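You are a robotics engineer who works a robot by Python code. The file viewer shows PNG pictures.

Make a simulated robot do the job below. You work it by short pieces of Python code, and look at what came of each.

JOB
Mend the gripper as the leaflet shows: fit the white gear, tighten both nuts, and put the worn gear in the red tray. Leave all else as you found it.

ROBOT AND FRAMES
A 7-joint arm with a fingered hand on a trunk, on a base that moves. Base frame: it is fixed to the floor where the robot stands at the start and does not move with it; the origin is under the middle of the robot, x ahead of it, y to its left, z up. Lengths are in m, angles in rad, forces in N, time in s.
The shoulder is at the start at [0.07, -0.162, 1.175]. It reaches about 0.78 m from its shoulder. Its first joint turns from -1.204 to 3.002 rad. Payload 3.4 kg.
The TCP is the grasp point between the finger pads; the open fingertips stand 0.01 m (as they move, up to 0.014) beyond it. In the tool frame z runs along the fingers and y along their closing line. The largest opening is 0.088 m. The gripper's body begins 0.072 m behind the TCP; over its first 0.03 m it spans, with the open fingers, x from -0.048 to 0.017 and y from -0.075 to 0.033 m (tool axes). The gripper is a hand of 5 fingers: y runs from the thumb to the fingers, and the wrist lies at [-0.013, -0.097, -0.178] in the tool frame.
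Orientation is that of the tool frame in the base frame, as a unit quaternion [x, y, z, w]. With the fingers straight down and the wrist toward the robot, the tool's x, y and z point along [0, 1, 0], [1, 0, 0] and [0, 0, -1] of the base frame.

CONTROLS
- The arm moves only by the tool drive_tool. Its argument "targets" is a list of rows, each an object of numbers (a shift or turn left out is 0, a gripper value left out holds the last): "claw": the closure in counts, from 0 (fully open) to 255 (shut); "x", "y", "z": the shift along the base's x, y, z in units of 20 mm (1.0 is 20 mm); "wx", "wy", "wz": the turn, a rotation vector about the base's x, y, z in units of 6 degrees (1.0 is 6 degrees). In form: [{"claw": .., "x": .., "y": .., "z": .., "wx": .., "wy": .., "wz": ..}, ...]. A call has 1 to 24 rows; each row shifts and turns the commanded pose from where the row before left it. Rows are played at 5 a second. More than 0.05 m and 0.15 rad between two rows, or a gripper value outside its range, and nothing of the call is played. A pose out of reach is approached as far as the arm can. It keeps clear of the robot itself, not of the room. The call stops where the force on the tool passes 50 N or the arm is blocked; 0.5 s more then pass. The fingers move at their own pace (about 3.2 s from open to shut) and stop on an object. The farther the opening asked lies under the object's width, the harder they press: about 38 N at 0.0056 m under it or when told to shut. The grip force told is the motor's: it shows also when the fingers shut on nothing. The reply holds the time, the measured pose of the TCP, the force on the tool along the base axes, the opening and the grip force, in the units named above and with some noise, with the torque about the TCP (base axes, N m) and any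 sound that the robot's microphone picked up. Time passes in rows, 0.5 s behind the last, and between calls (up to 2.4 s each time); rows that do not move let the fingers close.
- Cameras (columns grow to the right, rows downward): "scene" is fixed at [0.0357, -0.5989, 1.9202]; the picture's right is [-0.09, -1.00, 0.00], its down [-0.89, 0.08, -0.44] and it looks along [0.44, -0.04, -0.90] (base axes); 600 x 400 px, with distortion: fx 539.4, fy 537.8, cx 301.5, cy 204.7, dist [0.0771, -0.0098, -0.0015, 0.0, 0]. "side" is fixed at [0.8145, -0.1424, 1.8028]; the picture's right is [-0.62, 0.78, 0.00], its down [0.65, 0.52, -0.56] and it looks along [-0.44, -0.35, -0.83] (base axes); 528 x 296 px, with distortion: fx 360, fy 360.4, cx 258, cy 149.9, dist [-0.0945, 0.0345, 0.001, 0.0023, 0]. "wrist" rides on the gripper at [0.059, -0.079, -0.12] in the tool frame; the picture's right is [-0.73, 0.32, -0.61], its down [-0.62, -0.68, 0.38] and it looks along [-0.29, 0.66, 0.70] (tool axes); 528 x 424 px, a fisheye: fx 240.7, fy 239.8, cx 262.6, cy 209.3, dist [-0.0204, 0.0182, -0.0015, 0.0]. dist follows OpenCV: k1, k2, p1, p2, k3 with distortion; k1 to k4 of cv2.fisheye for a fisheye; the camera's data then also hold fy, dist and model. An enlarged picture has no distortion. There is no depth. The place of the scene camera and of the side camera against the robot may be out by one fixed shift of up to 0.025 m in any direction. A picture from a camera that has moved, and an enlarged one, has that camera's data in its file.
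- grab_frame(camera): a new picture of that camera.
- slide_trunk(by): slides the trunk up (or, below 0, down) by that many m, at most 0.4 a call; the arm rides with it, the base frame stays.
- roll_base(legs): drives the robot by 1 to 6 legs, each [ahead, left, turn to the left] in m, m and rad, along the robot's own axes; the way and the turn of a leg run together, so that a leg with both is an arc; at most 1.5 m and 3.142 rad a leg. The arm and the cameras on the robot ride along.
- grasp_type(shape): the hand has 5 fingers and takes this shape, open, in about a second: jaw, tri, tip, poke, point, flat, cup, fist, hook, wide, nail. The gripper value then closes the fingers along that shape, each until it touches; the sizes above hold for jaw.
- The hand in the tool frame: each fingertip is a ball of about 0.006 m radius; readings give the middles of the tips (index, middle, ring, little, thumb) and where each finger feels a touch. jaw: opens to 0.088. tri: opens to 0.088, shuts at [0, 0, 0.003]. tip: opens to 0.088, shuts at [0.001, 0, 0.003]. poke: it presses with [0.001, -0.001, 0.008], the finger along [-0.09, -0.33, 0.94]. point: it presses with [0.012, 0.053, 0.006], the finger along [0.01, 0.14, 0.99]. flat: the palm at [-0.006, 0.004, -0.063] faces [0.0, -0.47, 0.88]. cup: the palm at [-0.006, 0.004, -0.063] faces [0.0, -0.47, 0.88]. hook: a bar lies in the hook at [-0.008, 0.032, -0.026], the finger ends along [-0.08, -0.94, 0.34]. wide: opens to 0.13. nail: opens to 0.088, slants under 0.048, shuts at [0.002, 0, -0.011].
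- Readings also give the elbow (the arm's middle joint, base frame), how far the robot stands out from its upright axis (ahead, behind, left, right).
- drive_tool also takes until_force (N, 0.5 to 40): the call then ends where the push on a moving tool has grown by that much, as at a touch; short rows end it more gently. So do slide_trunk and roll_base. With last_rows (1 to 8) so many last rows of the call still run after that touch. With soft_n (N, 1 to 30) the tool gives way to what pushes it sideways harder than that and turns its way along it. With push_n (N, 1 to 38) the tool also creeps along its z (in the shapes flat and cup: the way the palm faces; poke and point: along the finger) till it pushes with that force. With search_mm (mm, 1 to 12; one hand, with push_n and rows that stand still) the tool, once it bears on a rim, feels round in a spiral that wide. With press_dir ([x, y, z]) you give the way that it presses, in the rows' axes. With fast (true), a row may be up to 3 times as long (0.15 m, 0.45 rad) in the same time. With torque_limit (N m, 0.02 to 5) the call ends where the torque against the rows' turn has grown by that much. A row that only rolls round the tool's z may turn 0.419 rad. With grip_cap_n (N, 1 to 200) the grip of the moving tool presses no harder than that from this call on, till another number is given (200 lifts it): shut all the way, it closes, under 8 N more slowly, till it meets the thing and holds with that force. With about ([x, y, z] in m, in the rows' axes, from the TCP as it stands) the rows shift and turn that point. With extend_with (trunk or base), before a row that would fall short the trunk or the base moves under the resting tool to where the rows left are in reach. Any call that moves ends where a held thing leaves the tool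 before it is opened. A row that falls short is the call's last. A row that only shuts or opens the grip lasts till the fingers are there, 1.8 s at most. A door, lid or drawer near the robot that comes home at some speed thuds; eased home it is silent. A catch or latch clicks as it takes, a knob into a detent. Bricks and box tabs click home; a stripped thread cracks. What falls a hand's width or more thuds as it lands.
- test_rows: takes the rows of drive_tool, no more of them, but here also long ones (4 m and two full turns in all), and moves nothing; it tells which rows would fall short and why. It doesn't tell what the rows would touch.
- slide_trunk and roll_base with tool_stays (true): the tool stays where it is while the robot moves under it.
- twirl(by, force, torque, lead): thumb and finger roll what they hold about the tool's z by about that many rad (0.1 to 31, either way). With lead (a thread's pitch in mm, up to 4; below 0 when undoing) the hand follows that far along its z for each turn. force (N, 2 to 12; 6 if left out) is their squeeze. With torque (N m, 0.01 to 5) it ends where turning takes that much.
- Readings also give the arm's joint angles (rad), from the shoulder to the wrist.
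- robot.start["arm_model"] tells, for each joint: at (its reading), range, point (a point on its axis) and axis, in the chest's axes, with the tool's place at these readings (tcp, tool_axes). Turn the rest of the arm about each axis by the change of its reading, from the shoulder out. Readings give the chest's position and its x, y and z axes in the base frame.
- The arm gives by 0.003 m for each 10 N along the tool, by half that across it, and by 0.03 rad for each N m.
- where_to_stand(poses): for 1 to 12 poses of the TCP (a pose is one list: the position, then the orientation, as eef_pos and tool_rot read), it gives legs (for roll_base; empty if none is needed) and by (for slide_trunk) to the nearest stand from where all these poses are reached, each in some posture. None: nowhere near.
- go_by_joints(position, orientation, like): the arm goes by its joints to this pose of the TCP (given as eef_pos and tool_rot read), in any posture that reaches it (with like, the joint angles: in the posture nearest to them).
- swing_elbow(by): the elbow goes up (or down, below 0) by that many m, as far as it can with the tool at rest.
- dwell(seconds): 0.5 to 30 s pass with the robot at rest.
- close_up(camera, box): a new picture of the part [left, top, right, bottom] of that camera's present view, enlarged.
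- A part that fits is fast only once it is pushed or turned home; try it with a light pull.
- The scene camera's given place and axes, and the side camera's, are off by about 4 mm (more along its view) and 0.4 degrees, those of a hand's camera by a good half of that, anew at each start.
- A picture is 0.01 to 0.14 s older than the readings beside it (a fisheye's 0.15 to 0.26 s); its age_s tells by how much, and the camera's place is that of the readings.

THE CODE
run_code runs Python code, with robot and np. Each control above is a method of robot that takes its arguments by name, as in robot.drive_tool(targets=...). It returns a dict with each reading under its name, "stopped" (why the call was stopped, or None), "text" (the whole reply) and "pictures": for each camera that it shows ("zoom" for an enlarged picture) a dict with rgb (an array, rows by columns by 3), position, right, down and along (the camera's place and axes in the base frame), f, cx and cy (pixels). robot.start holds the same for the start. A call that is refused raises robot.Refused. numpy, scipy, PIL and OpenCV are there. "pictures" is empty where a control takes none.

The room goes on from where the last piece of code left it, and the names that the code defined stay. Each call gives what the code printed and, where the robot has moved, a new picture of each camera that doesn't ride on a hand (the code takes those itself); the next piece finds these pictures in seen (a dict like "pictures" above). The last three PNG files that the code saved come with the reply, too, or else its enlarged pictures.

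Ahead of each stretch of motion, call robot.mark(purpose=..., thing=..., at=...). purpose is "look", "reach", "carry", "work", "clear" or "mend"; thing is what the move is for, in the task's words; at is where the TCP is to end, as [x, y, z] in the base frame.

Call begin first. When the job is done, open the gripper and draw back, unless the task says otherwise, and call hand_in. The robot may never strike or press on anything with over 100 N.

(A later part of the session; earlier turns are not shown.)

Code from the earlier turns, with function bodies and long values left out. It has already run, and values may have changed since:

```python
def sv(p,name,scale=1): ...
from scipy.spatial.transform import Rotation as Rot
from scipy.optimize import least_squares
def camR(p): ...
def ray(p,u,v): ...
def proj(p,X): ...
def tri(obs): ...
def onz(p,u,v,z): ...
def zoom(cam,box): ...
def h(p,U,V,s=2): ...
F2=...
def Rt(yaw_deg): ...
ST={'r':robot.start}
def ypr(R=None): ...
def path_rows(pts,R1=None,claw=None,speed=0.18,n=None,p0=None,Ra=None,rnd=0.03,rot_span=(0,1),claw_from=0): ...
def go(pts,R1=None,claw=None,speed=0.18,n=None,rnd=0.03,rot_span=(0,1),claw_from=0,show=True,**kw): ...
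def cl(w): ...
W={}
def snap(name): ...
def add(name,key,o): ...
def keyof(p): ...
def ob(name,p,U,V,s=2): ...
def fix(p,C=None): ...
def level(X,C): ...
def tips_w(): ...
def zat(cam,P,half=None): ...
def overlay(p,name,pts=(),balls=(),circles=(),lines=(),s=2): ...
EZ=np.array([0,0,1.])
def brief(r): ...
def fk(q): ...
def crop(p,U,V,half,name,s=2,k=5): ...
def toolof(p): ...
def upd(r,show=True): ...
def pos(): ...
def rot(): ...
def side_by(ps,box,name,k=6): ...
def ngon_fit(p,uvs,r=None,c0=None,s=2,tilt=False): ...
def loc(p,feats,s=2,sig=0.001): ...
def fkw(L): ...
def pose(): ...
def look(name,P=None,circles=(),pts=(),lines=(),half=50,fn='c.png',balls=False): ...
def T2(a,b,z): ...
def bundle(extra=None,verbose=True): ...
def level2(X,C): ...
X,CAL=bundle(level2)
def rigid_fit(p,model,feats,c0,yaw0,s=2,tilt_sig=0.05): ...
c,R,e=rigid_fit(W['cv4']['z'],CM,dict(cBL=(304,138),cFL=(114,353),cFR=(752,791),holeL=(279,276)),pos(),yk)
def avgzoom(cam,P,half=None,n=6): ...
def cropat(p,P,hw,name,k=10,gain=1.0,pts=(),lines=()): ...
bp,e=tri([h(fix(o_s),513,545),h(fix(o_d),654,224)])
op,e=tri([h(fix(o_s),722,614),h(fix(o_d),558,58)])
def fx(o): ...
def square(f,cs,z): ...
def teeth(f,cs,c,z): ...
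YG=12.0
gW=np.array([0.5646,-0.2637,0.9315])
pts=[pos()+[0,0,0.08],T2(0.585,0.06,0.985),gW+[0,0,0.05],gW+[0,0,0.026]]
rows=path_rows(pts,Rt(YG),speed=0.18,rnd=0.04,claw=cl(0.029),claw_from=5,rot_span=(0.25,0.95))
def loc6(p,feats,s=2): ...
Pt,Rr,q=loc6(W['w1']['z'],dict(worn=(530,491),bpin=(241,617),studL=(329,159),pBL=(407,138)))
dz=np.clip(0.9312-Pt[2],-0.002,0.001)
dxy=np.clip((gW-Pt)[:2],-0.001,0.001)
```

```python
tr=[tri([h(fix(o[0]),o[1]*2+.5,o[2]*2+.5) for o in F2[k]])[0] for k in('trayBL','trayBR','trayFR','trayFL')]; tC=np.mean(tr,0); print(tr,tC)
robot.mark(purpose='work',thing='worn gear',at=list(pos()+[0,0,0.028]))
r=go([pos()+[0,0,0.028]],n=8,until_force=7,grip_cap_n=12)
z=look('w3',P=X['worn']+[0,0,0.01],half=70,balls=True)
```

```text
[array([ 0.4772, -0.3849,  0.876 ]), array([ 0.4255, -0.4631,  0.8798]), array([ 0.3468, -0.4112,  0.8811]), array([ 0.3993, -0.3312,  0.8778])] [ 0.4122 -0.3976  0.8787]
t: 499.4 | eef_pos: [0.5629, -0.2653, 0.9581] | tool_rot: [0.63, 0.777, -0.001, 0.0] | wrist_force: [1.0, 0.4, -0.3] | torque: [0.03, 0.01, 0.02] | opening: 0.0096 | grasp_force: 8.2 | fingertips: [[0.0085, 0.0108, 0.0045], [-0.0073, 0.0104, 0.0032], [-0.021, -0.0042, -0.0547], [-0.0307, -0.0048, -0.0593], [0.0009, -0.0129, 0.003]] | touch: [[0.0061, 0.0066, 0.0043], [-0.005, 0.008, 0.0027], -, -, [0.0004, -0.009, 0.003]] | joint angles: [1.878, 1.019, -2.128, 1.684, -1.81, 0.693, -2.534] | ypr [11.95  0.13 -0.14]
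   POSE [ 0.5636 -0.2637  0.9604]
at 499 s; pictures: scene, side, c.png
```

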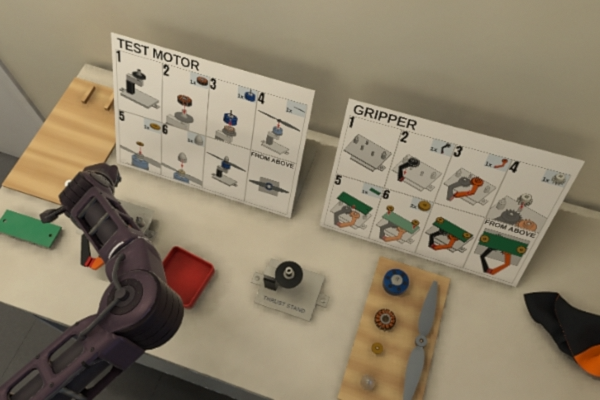

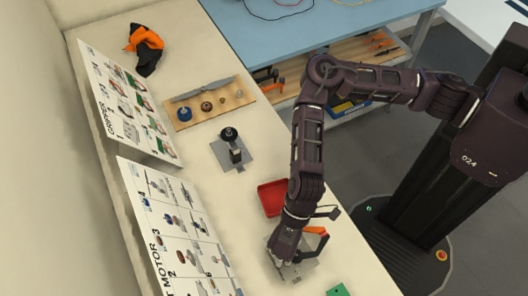

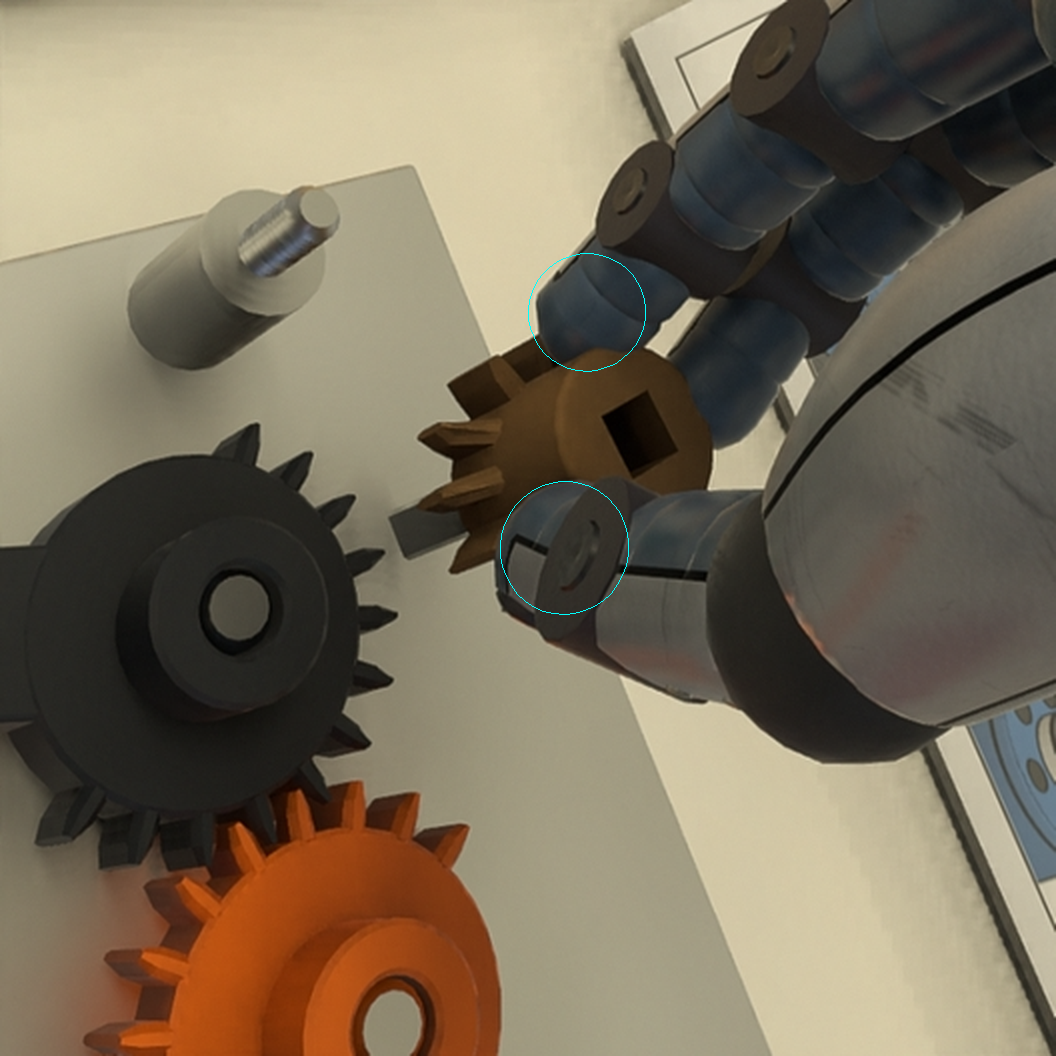

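```python
Pt,Rr,q=loc6(W['w3']['z'],dict(bpin=(240,608),studL=(319,208),pBL=(413,166),opin=(392,1026)))
tP=np.array([tC[0]+0.004,tC[1],0.0])
pts=[pos()+[0,0,0.035],tP+0.99*EZ,tP+0.886*EZ]
rows=path_rows(pts,Rt(-12),speed=0.18,rnd=0.05,rot_span=(0.1,0.85))
t=robot.test_rows(targets=rows+[{'z':-0.8}])['text']; print(len(rows),t)
if t.startswith('every'):
    robot.mark(purpose='carry',thing='worn gear',at=list(tP+0.875*EZ))
    r=upd(robot.drive_tool(targets=rows))
    if not r['stopped']: go([pos()-[0,0,0.018]],n=6,until_force=2.0)
    z=look('w4',half=90)
    sh_s=avgzoom('scene',X['shaft']); sh_d=avgzoom('side',X['shaft'])
    f_s=cropat(sh_s,X['shaft']-[0,0,0.004],50,'a.png',gain=1.2); f_d=cropat(sh_d,X['shaft']-[0,0,0.004],50,'b.png',gain=1.2)
```

```text
true tool [ 0.5638 -0.2632  0.9579] [11.91  0.14 -0.13] res 1.17 true-fused [ 0.3  0.5 -2.4]
13 every row is in reach
fingertips at the last pose, as now bent (base frame): [[0.428, -0.392, 0.863], [0.425, -0.407, 0.864], [0.408, -0.418, 0.922], [0.405, -0.427, 0.926], [0.403, -0.395, 0.864]]
t: 502.9 | eef_pos: [0.4168, -0.3984, 0.8831] | tool_rot: [0.774, 0.633, 0.001, 0.001] | wrist_force: [0.3, 0.1, -1.0] | torque: [0.0, 0.03, 0.02] | opening: 0.0103 | grasp_force: 11.7 | fingertips: [[0.0072, 0.0103, 0.0046], [-0.0087, 0.0112, 0.0031], [-0.021, -0.0042, -0.0547], [-0.0307, -0.0048, -0.0593], [0.0001, -0.013, 0.0022]] | touch: [[0.0047, 0.0071, 0.0037], [-0.006, 0.0078, 0.0048], -, -, [0.0002, -0.0088, 0.0026]] | joint angles: [1.895, 1.597, -2.3, 2.016, -2.33, 0.756, -2.155] | ypr [-11.45  -0.17   0.04]
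   POSE [ 0.4171 -0.3979  0.8847]
t: 504.4 | eef_pos: [0.4154, -0.397, 0.8737] | tool_rot: [0.777, 0.63, 0.002, -0.001] | wrist_force: [1.1, 0.2, 0.2] | torque: [0.02, 0.01, 0.0] | opening: 0.0099 | grasp_force: 11.8 | fingertips: [[0.0072, 0.0103, 0.0046], [-0.0087, 0.0112, 0.0031], [-0.021, -0.0042, -0.0547], [-0.0307, -0.0048, -0.0593], [-0.0007, -0.0133, 0.0022]] | touch: [[0.0056, 0.0065, 0.0043], [-0.0065, 0.0083, 0.0042], -, -, [-0.0019, -0.0087, 0.0022]] | joint angles: [1.868, 1.58, -2.311, 2.009, -2.374, 0.733, -2.098] | stopped in row 5: the force on the tool changed by as much as was asked; the commanded pose now lies on the row's line, as far along as the tool got | ypr [-11.93  -0.21   0.18]
   POSE [ 0.4168 -0.3963  0.8762]
at 504 s; pictures: scene, side, c.png, a.png, b.png
```

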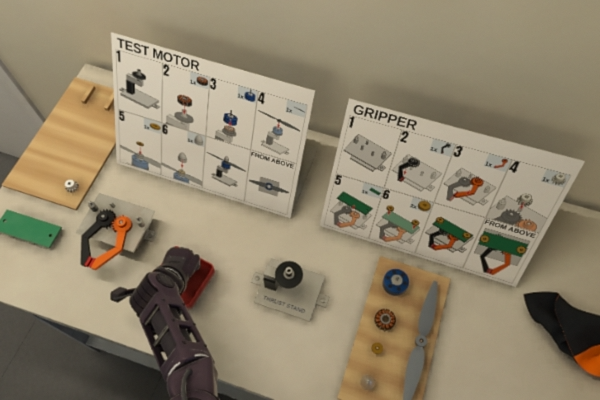

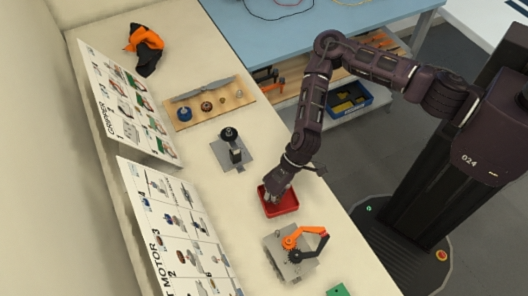

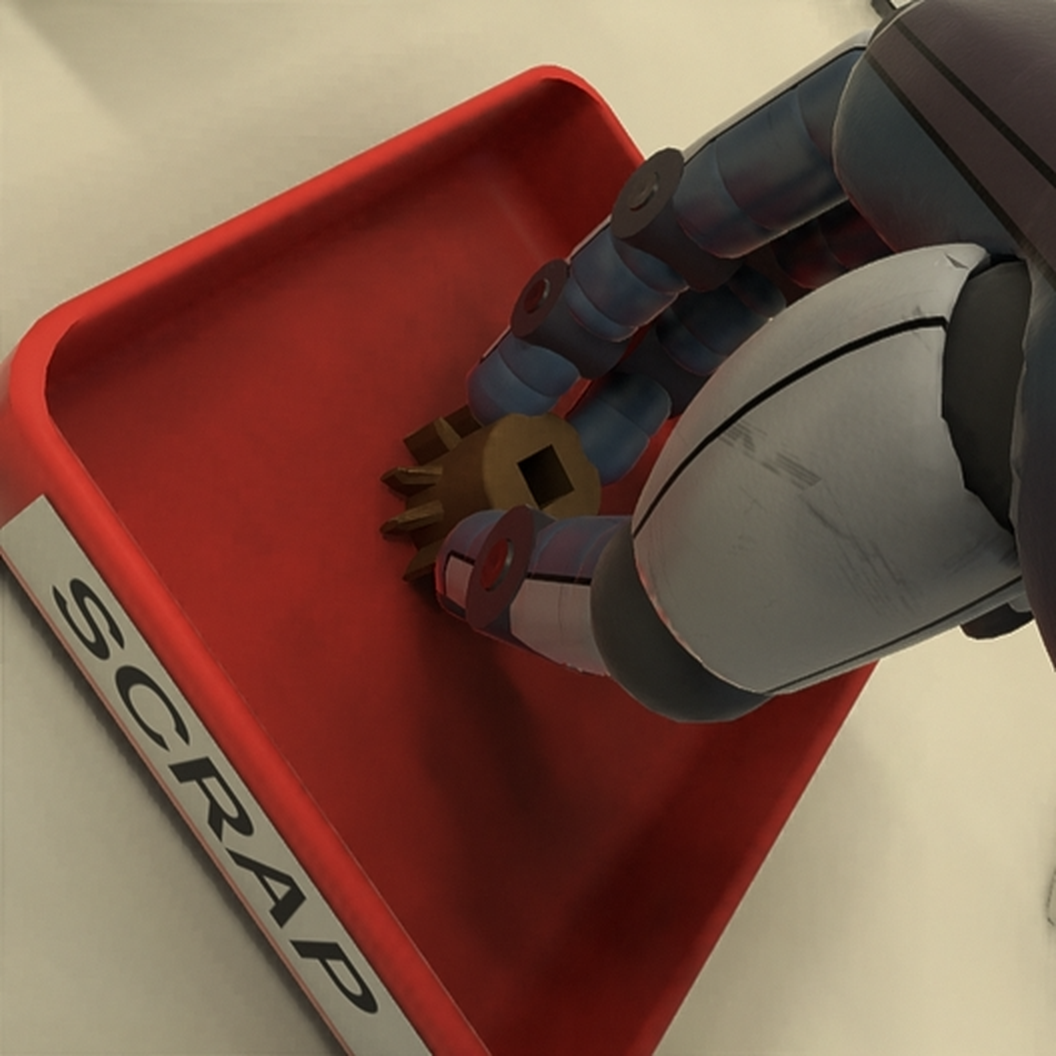

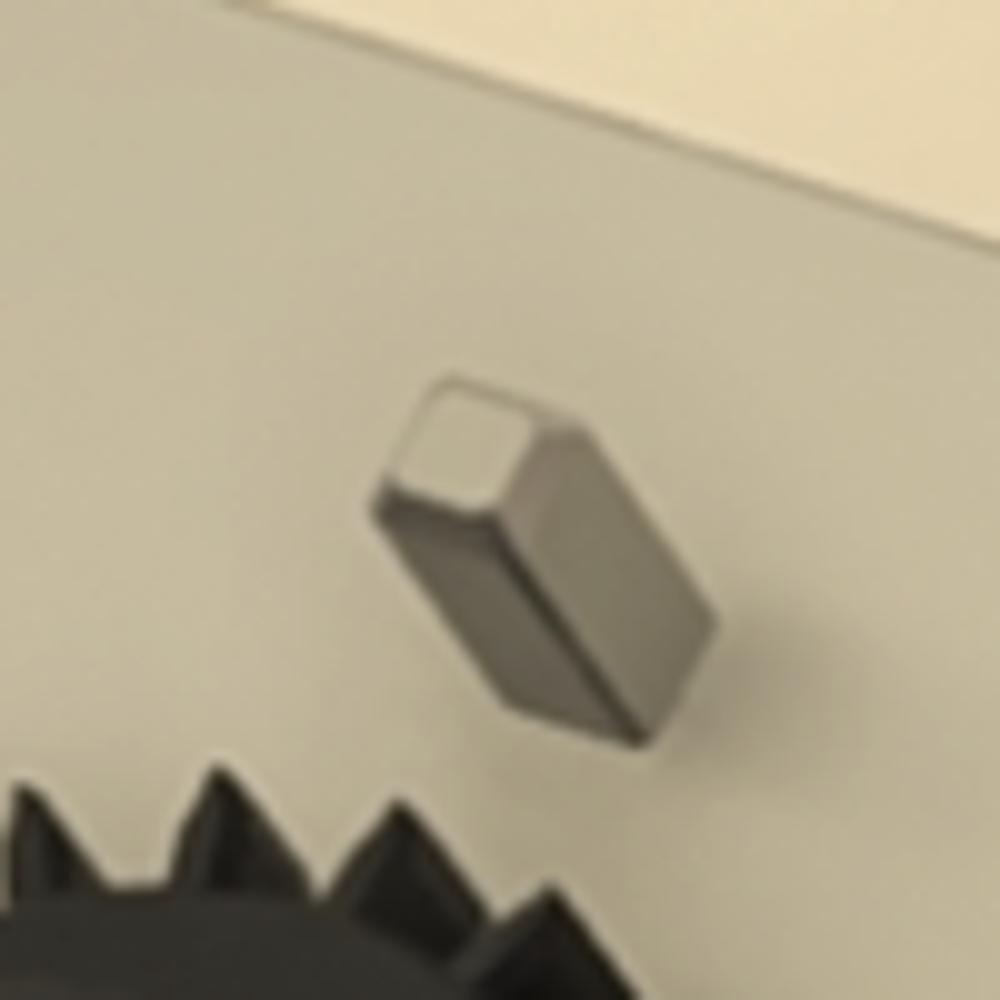

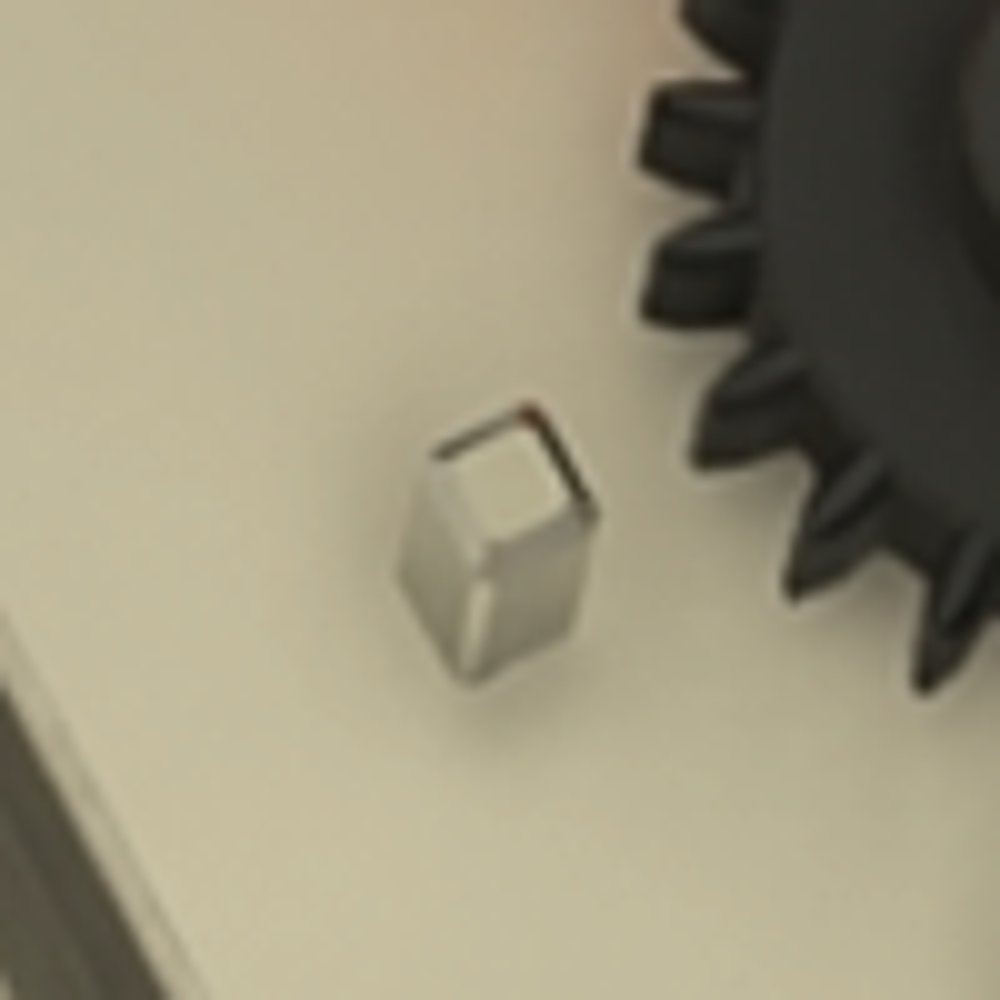

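```python
print(tri([fx(f_s(463,447)),fx(f_d(507,483))]))
b=[onz(*fx(f_s(*c)),0.9118) for c in[(503,703),(648,754),(721,620)]]; print([np.degrees(np.arctan2(*(b[i+1]-b[i])[1::-1])) for i in(0,1)],[np.linalg.norm(b[i+1]-b[i]) for i in(0,1)],(b[0]+b[2])/2)
robot.mark(purpose='clear',thing='worn gear',at=list(pos()+[0,0,0.05]))
upd(robot.drive_tool(targets=[{'claw':cl(0.029)}]))
gG=np.array([0.6463,-0.1564,0.8800])
pts=[pos()+[0,0,0.12],T2(0.60,0.08,1.0),gG+[0,0,0.09],gG+[0,0,0.026]]
rows=path_rows(pts,Rt(YG),speed=0.22,rnd=0.05,rot_span=(0.2,0.85))
t=robot.test_rows(targets=rows+[{'z':-1.4}])['text']; print(len(rows),t)
if t.startswith('every'):
    robot.mark(purpose='reach',thing='white gear',at=list(gG))
    upd(robot.drive_tool(targets=rows))
    z=look('g0',P=X['gear'],half=70,balls=True,pts=[X['gear'],X['bFR']],circles=[(X['gear'],0.0094)])
```

```text
(array([ 0.5648, -0.2638,  0.9285]), [0.0001, 0.0001])
[np.float64(-115.56986267378217), np.float64(-24.065456716053905)] [np.float64(0.005785348987329199), np.float64(0.0055602529040316975)] [ 0.5645 -0.2637  0.9118]
t: 505.8 | eef_pos: [0.4154, -0.3971, 0.8739] | tool_rot: [0.777, 0.63, 0.002, -0.001] | wrist_force: [0.9, 0.1, -0.7] | mean force: [0.33, -0.13, 0.28] | torque: [0.01, 0.0, 0.01] | opening: 0.0284 | grasp_force: 0.0 | fingertips: [[0.0069, 0.0201, 0.003], [-0.0072, 0.02, 0.0028], [-0.0213, -0.0058, -0.0489], [-0.0314, -0.0063, -0.0538], [0.0002, -0.021, 0.0029]] | joint angles: [1.866, 1.581, -2.313, 2.011, -2.377, 0.733, -2.096] | ypr [-11.9   -0.14   0.14]
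   POSE [ 0.4162 -0.3962  0.8749]
18 every row is in reach
fingertips at the last pose, as now bent (base frame): [[0.664, -0.147, 0.874], [0.667, -0.161, 0.874], [0.645, -0.18, 0.926], [0.647, -0.19, 0.931], [0.626, -0.162, 0.874]]
t: 510.5 | eef_pos: [0.647, -0.1596, 0.9062] | tool_rot: [0.627, 0.779, 0.001, -0.001] | wrist_force: [0.5, 0.8, 0.6] | torque: [0.01, 0.0, 0.0] | opening: 0.0284 | grasp_force: 0.0 | fingertips: [[0.0069, 0.0201, 0.003], [-0.0072, 0.02, 0.0028], [-0.0212, -0.0061, -0.0466], [-0.0309, -0.0072, -0.0517], [0.0002, -0.021, 0.0029]] | joint angles: [1.564, 0.618, -1.892, 1.278, -1.881, 0.698, -2.475] | ypr [12.29 -0.06  0.07]
   POSE [ 0.6468 -0.1592  0.9069]
at 510 s; pictures: scene, side, c.png
```

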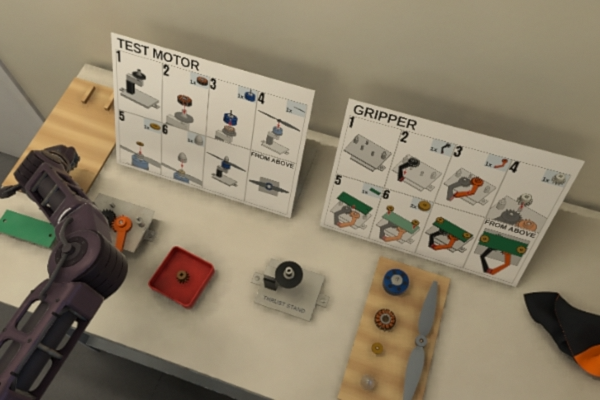

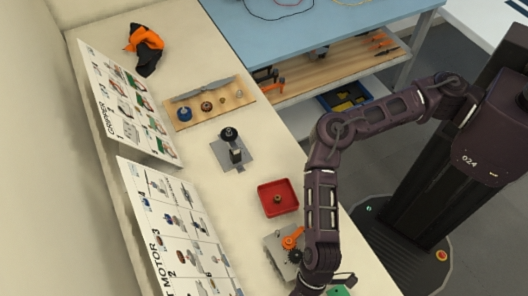

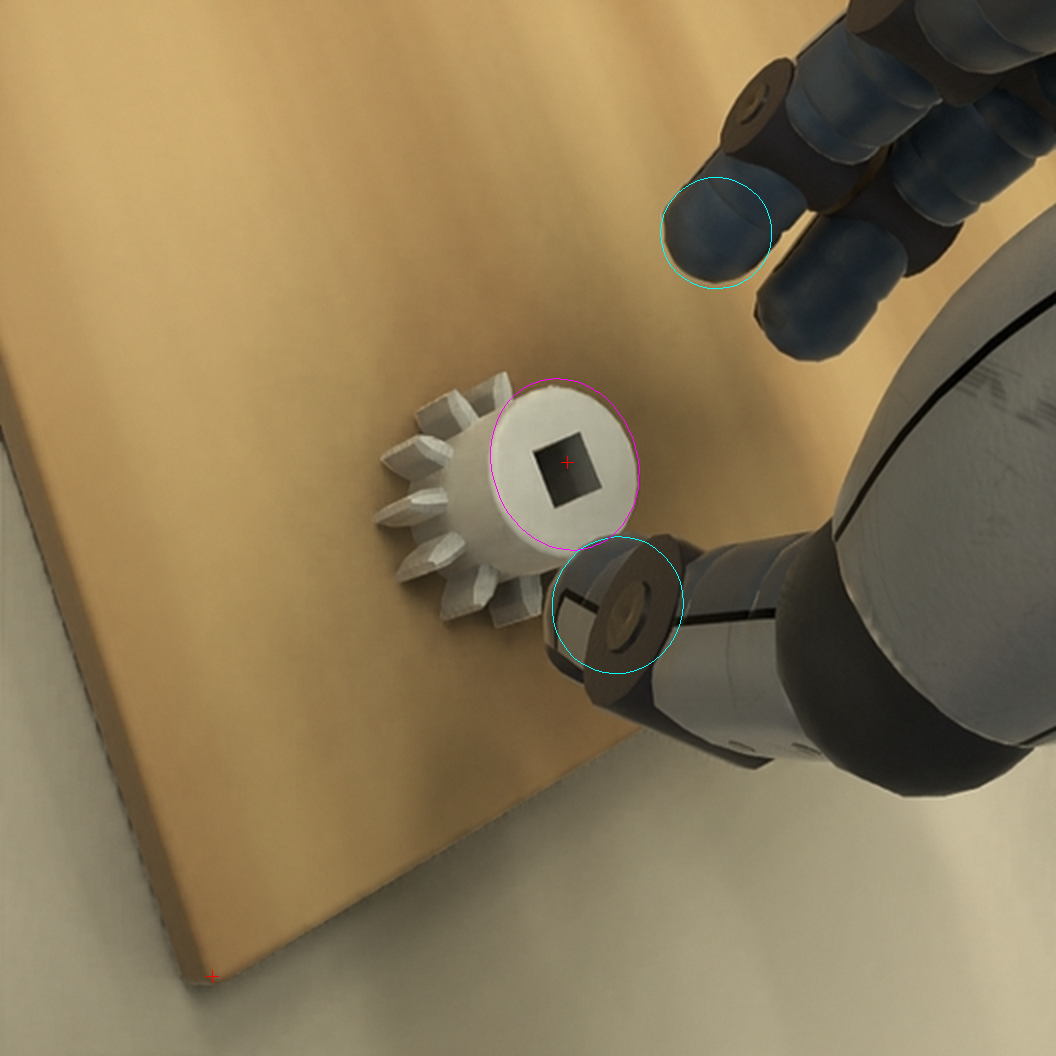

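```python
Pt,Rr,q=loc6(W['g0']['z'],dict(gear=(568,470),bFR=(212,982)))
go([pos()+(gG-Pt)+[0,0,0.012],pos()+(gG-Pt)],Rt(YG),n=5,rnd=0.005)
z=look('g1',P=X['gear'],half=70,balls=True,pts=[X['gear'],X['bFR']],circles=[(X['gear'],0.0094)])
```

```text
true tool [ 0.6479 -0.158   0.9059] [12.31 -0.12  0.07] res 0.69 true-fused [ 1.   1.2 -1. ]
t: 511.8 | eef_pos: [0.6441, -0.1568, 0.88] | tool_rot: [0.63, 0.777, 0.001, -0.001] | wrist_force: [-0.2, -0.3, 0.9] | torque: [0.0, 0.01, 0.0] | opening: 0.0284 | grasp_force: 0.0 | fingertips: [[0.0069, 0.0201, 0.003], [-0.0072, 0.02, 0.0028], [-0.0212, -0.0061, -0.0466], [-0.0309, -0.0072, -0.0517], [0.0002, -0.021, 0.0029]] | joint angles: [1.515, 0.604, -1.902, 1.262, -1.937, 0.66, -2.424] | ypr [11.84 -0.02  0.21]
   POSE [ 0.644  -0.1571  0.881 ]
at 512 s; pictures: scene, side, c.png
```

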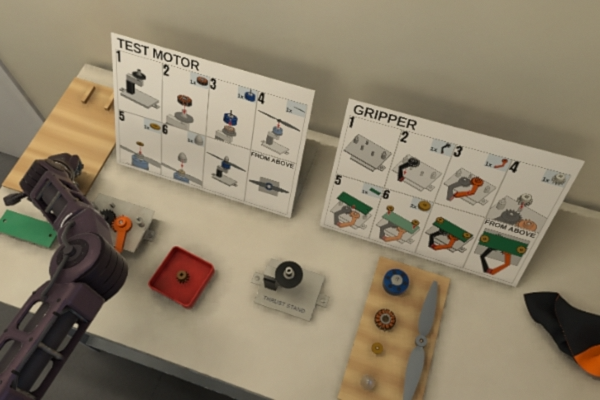

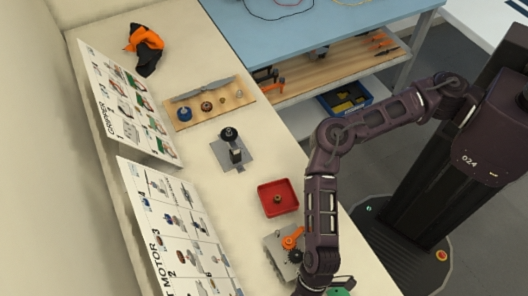

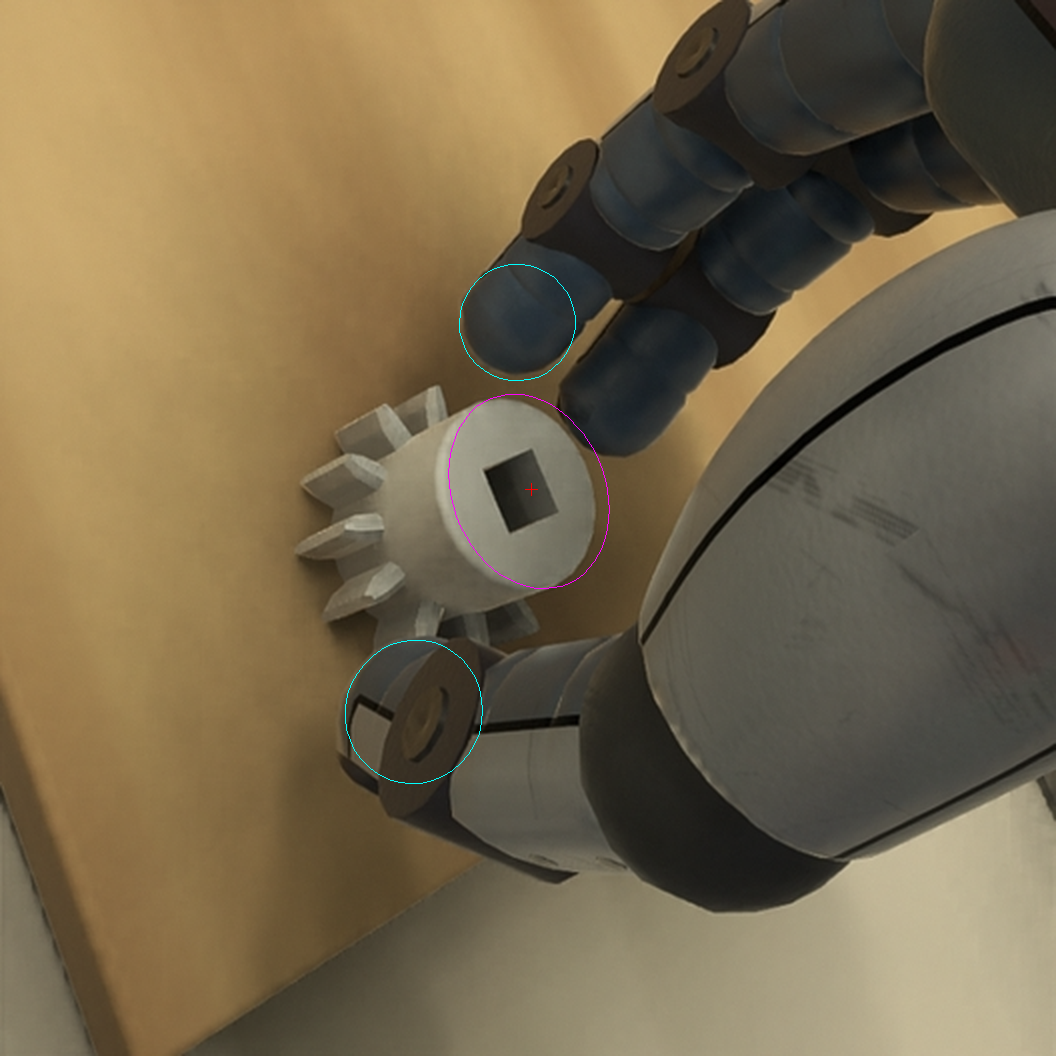

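```python
Pt,Rr,qg1=loc6(W['g1']['z'],dict(gear=(520.3,491)))
print('gear in tool',Rr.inv().apply(X['gear']-Pt))
for nm,qq,cs in(('g1',qg1,[(336,435),(302,484),(296,553),(327,620)]),('g0',q,[(416,414),(381,458),(375,520),(400,580),(443,618)])):
    for zz in(0.0185,0.0195,0.0205):
        P=np.array([onz(*h(qq,*k),X['gear'][2]-zz) for k in cs])-X['gear']; print(nm,zz,np.hypot(P[:,0],P[:,1]),(np.degrees(np.arctan2(P[:,1],P[:,0]))+24.4)%360)
d=np.clip(gG-Pt,-0.002,0.002)
upd(robot.drive_tool(targets=[{'x':d[0]/0.02,'y':d[1]/0.02,'z':d[2]/0.02},{'claw':255},{},{}],grip_cap_n=12))
z=look('g2',P=X['gear']-[0,0,0.008],half=45)
```

```text
true tool [ 0.6452 -0.1576  0.88  ] [11.81 -0.06  0.24] res 0.13 true-fused [ 1.2 -0.5 -1. ]
gear in tool [ 0.0009  0.0013 -0.0009]
g1 0.0185 [0.0135 0.0138 0.0141 0.0138] [108.5626 137.5507 166.5321 195.9082]
g1 0.0195 [0.0134 0.0134 0.0135 0.0132] [105.6461 135.473  165.8069 196.7371]
g1 0.0205 [0.0133 0.013  0.0129 0.0126] [102.6896 133.2653 165.0155 197.6431]
g0 0.0185 [0.0136 0.0142 0.0142 0.0141 0.0141] [108.8249 137.7898 166.568  196.0367 223.3474]
g0 0.0195 [0.0135 0.0138 0.0137 0.0136 0.0138] [106.451  136.1382 165.9818 196.7111 225.0238]
g0 0.0205 [0.0134 0.0135 0.0132 0.0131 0.0134] [104.0484 134.4042 165.3527 197.435  226.7836]
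t: 514.0 | eef_pos: [0.646, -0.1543, 0.8797] | tool_rot: [0.63, 0.777, 0.001, -0.001] | wrist_force: [0.4, -0.2, 0.5] | mean force: [0.18, 0.12, 0.28] | torque: [0.01, 0.01, -0.01] | opening: 0.0114 | grasp_force: 10.3 | fingertips: [[0.008, 0.01, 0.0027], [-0.0079, 0.0139, 0.0028], [-0.0211, -0.0064, -0.0531], [-0.0292, -0.0059, -0.0576], [-0.0005, -0.0108, 0.0023]] | touch: [[0.0041, 0.0073, 0.0027], [-0.0077, 0.01, 0.0027], -, -, [-0.0008, -0.0073, 0.0025]] | joint angles: [1.515, 0.597, -1.901, 1.255, -1.934, 0.661, -2.426] | ypr [11.9  -0.03  0.14]
   POSE [ 0.6454 -0.1548  0.8816]
at 514 s; pictures: scene, side, c.png
```

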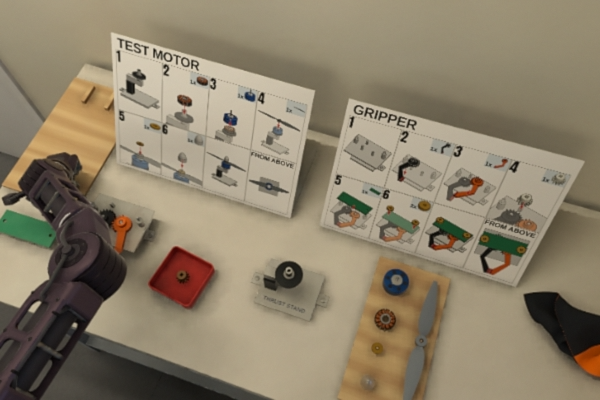

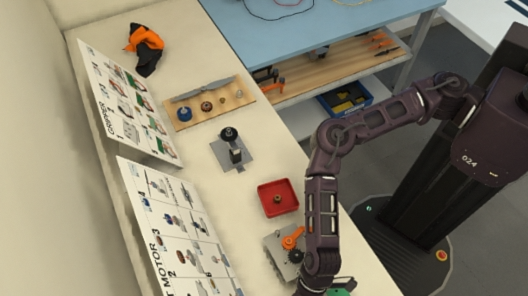

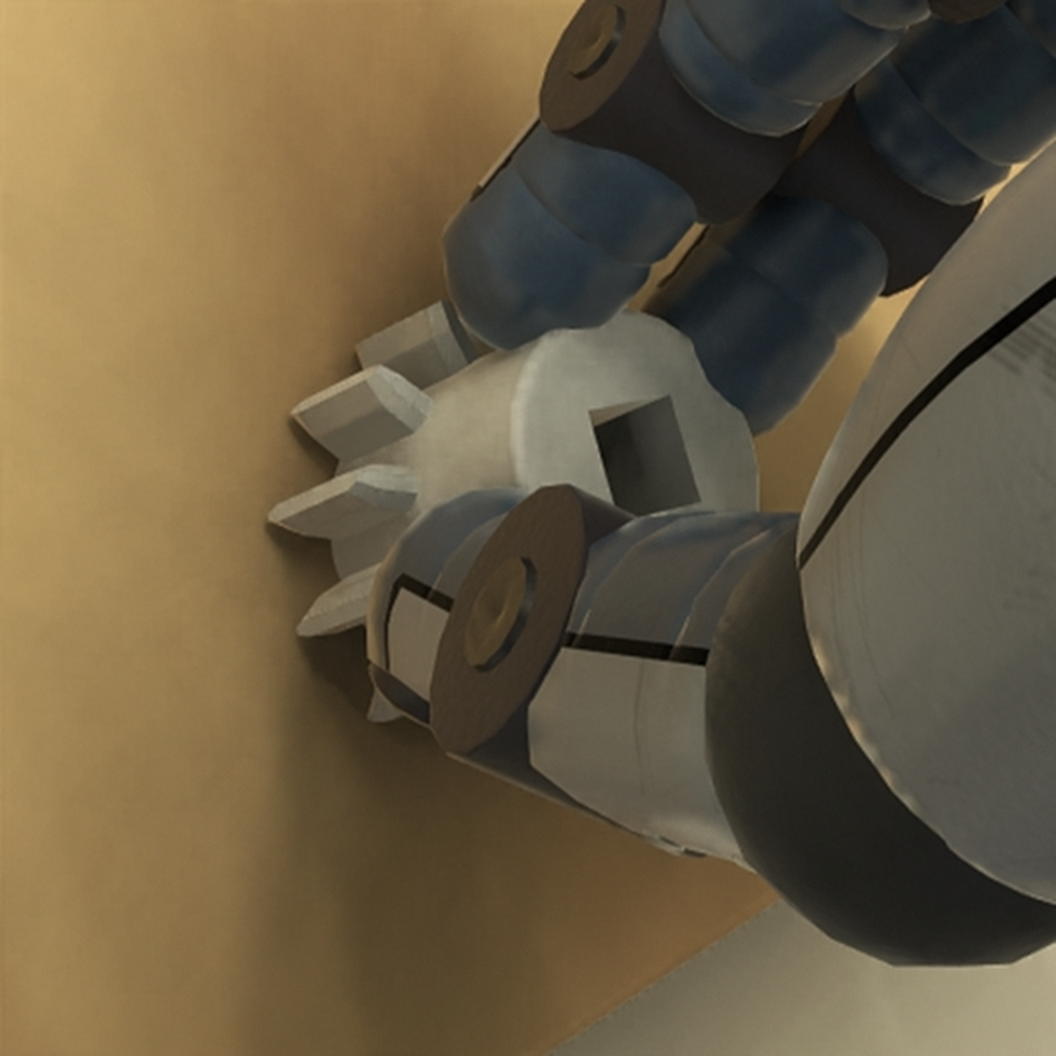

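```python
X['shaft']=np.array([0.5646,-0.2637,0.9283])
offG=Rt(YG).apply([-0.003,0.0015,0])
hv=np.array([X['shaft'][0],X['shaft'][1],0.956])-offG
robot.mark(purpose='carry',thing='white gear',at=[hv[0],hv[1],0.932])
go([pos()+[0,0,0.11],hv+[0,0,0.035],hv],Rt(YG),speed=0.14,rnd=0.035,grip_cap_n=12)
z=look('g3',P=X['worn']+[0,0,0.005],half=72,fn='b.png')
z=look('g3z',P=ST['Pc']+offG-[0,0,0.008],half=42)
```

```text
t: 517.2 | eef_pos: [0.5622, -0.2631, 0.9547] | tool_rot: [0.63, 0.777, 0.001, -0.001] | wrist_force: [-1.0, 0.3, -0.2] | torque: [0.02, 0.01, 0.01] | opening: 0.0115 | grasp_force: 11.8 | fingertips: [[0.0064, 0.0078, 0.0022], [-0.0079, 0.0139, 0.0028], [-0.0222, -0.0041, -0.0552], [-0.0319, -0.0046, -0.0588], [-0.0005, -0.0108, 0.0023]] | touch: [[0.0038, 0.0057, 0.0019], [-0.0072, 0.0102, 0.0027], -, -, [-0.0003, -0.0067, 0.0018]] | joint angles: [1.703, 1.056, -1.894, 1.686, -1.873, 0.78, -2.56] | ypr [11.93 -0.05  0.17]
   POSE [ 0.5633 -0.2621  0.9559]
at 517 s; pictures: scene, side, b.png, c.png
```

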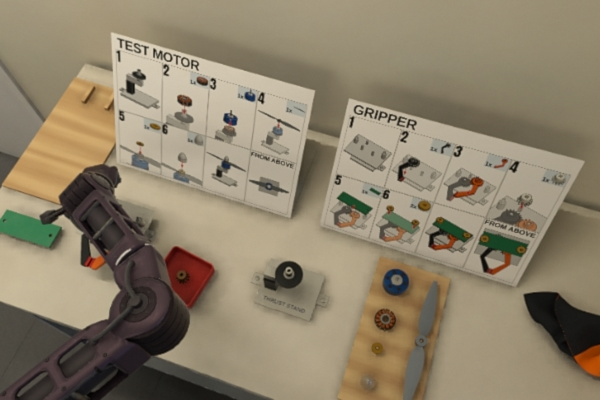

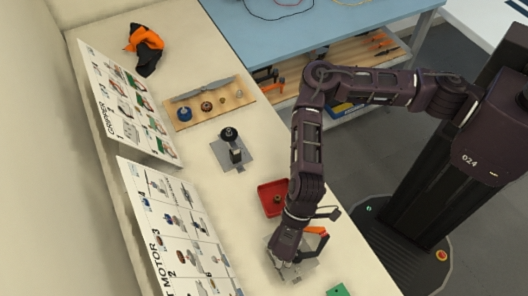

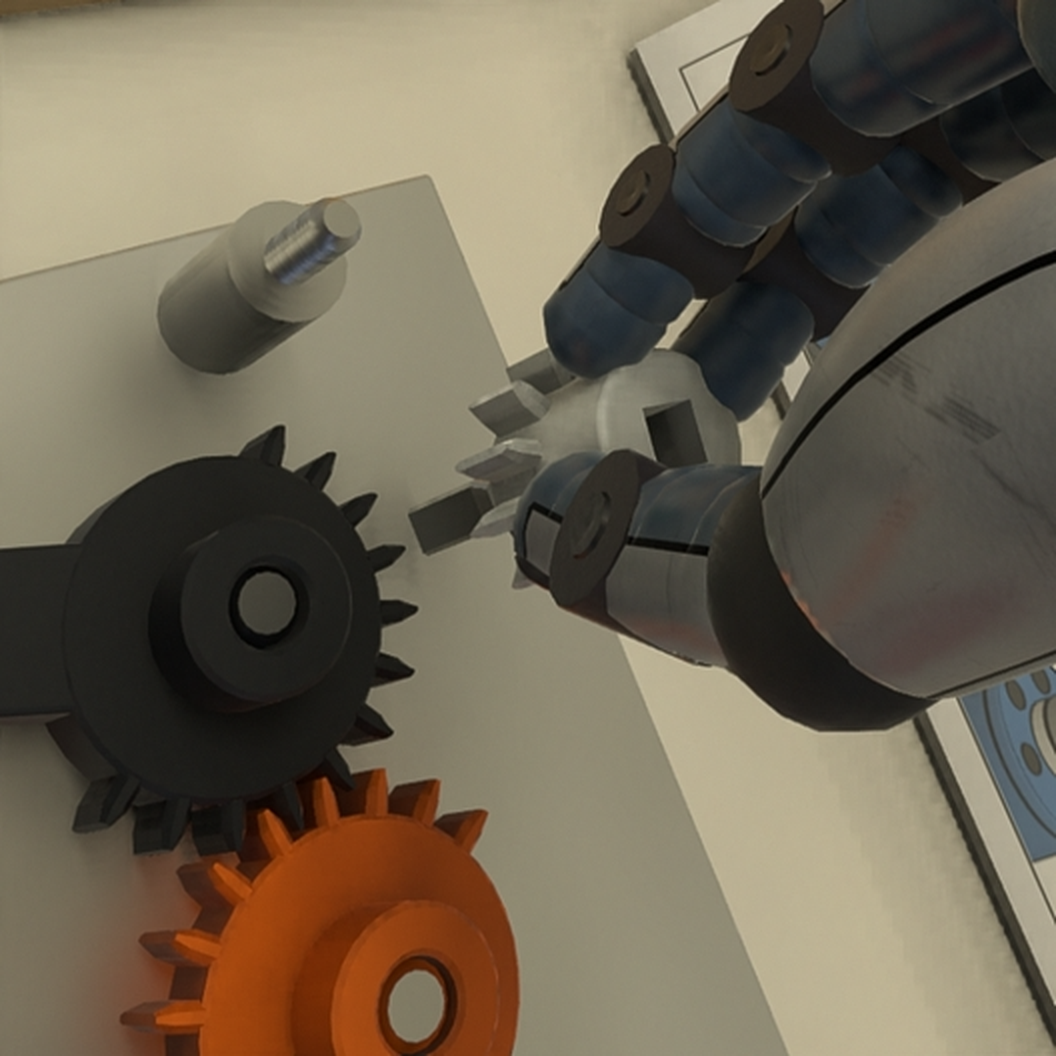

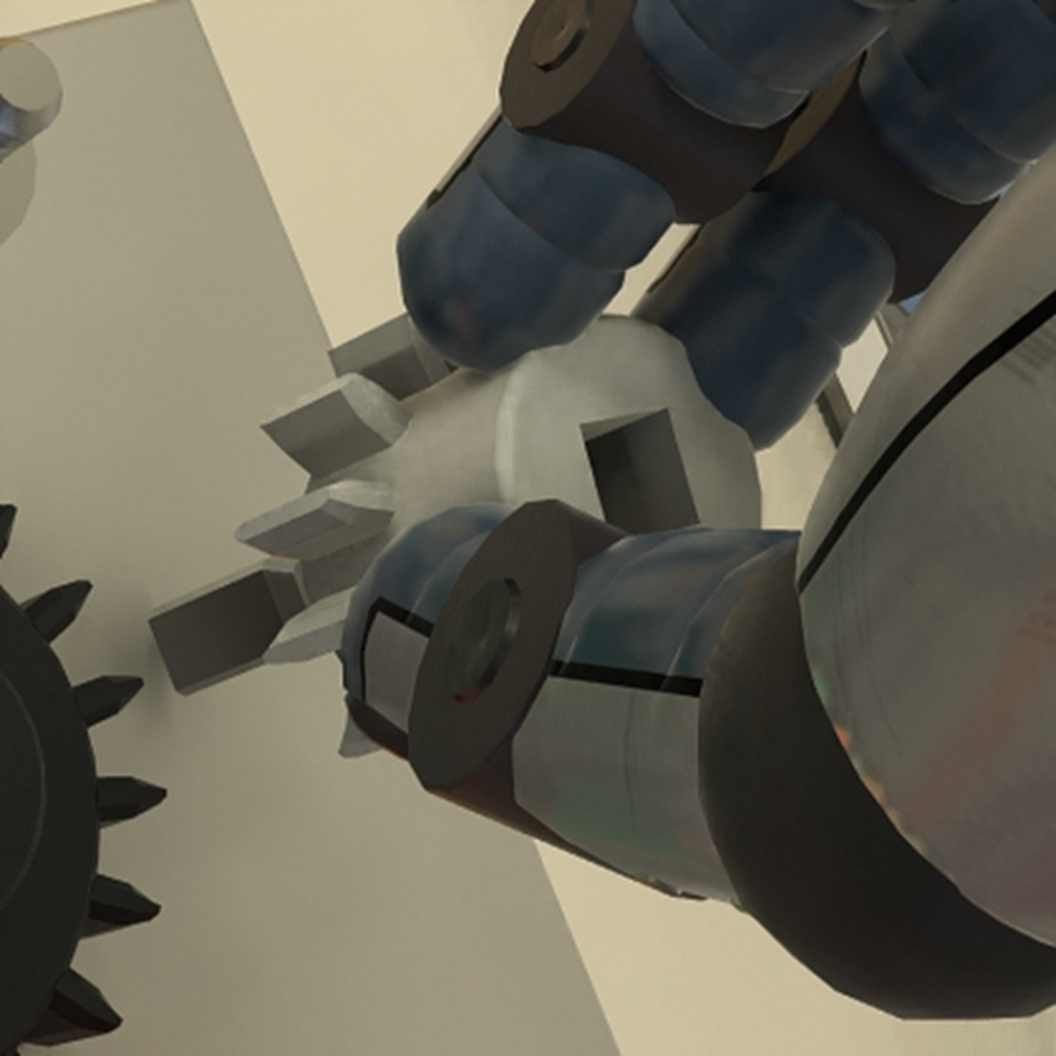

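```python
def GM(r=0.0135,zb=0.0193,zt=0.011,rt=0.0135):
    m={'h-+':[-.0033,.0033,0],'h++':[.0033,.0033,0],'h+-':[.0033,-.0033,0],'h--':[-.0033,-.0033,0]}
    for a in range(15,360,30):
        m['b%d'%a]=[r*np.cos(np.radians(a)),r*np.sin(np.radians(a)),-zb]; m['t%d'%a]=[rt*np.cos(np.radians(a)),rt*np.sin(np.radians(a)),-zt]
    return m
FG={'g0':{'h-+':(533,451),'h++':(580,432),'h+-':(602,489),'h--':(555,508),'b105':(416,414),'b135':(381,458),'b165':(375,520),'b195':(399,580),'t105':(455,390),'t135':(420,434),'t75':(504,372)},
'g1':{'h-+':(483,469),'h++':(532,449),'h+-':(557,513),'h--':(509,533),'b105':(336,434),'b135':(301,484),'b165':(296,553),'b195':(324,619),'t105':(387,404),'t135':(348,454),'t75':(437,386)},
'g2':{'h-+':(589,410),'h++':(669,395),'h+-':(701,501),'b105':(355,347),'b135':(290,415),'b165':(267,518),'b195':(298,632),'b225':(368,718),'t105':(441,301),'t135':(378,365)},
'g3z':{'h-+':(582,424),'h++':(667,409),'b105':(328,353),'b135':(260,426),'b165':(235,535),'b195':(264,659),'b225':(340,753),'t135':(351,373)}}
def gres(q,fe,m,c,R):
    ks=list(fe); return (proj(q,c+R.apply([m[k] for k in ks]))-((np.array([fe[k] for k in ks])+.5)/2-.5)).ravel()
def f(x):
    m=GM(*x[:4]); r=[]
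    for i,k in enumerate(('g0','g1')):
        r+=list(gres(fix(W[k]['z']),FG[k],m,X['gear']+x[5+3*i:8+3*i],Rot.from_euler('z',x[4]))/0.6)+list(x[5+3*i:8+3*i]/0.0008)
    return r
s_=least_squares(f,np.r_[0.0135,0.0193,0.011,0.0135,np.radians(-24.4),np.zeros(6)],x_scale=1e-3); print(s_.x,np.degrees(s_.x[4]),np.abs(s_.fun).max()); gm=GM(*s_.x[:4])
def gfit(q,fe,c0,extra=()):
    RR=lambda x:Rot.from_rotvec([x[4],x[5],0])*Rot.from_euler('z',x[3])
    f=lambda x:np.r_[gres(q,fe,gm,x[:3],RR(x))/0.7,np.concatenate([gres(qq,ff,gm,x[:3],RR(x))/0.5 for qq,ff in extra]+[[]]),(x[:3]-c0)/0.003]
    s=least_squares(f,np.r_[c0,np.radians(-24.4),0,0],x_scale=[1e-3]*3+[.02]*3); x=s.x; sd=np.sqrt(np.diag(np.linalg.inv(s.jac.T@s.jac)))
    bot=x[:3]+RR(x).apply([0,0,-0.02])
    print('top',x[:3],'bot',bot,'yaw,rx,ry',np.degrees(x[3:]).round(1),'sd',sd[:3],np.degrees(sd[3:]).round(1),'res',np.abs(s.fun).max().round(1)); return x[:3],RR(x),bot
P2,R2=toolof(W['g2']['z']); c,R,b=gfit(fix(W['g2']['z']),FG['g2'],P2+offG); print(R2.inv().apply(c-P2))
Pt,Rr,q3=loc6(W['g3']['z'],dict(bpin=(267,603),studL=(341,219),pBL=(429,176),opin=(416,1006)))
q3z=dict(q3,**{k:W['g3z']['z'][k] for k in('f','cx','cy','rgb')})
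c,R,b=gfit(q3z,FG['g3z'],Pt+offG); print(Rr.inv().apply(c-Pt),b-X['shaft'])
sd_=avgzoom('side',c); sc_=avgzoom('scene',c)
allp=[c+R.apply(v) for k,v in gm.items() if k[0]=='b']
f_d=cropat(sd_,b,50,'a.png',pts=allp); f_s=cropat(sc_,b,50,'b.png',pts=allp)
```

```text
[ 0.0135  0.0198  0.0099  0.0138 -0.4235 -0.0006 -0.0005  0.0001 -0.0001  0.0003 -0.0013] -24.267336607100834 2.3763549341110966
top [ 0.6469 -0.1571  0.8826] bot [ 0.6459 -0.1565  0.8627] yaw,rx,ry [-33.6   1.5   2.9] sd [0.0003 0.0001 0.0004] [0.3 0.3 0.4] res 1.7
[-0.0028  0.0004 -0.0019]
true tool [ 0.5635 -0.2616  0.9576] [11.9  -0.09  0.19] res 1.05 true-fused [0.2 0.5 1.7]
top [ 0.5646 -0.2649  0.9598] bot [ 0.5638 -0.2643  0.9398] yaw,rx,ry [-34.1   1.8   2.3] sd [0.0003 0.0001 0.0004] [0.3 0.3 0.4] res 2.4
[-0.0035  0.0004 -0.0023] [-0.0008 -0.0006  0.0115]
at 517 s; pictures: a.png, b.png
```

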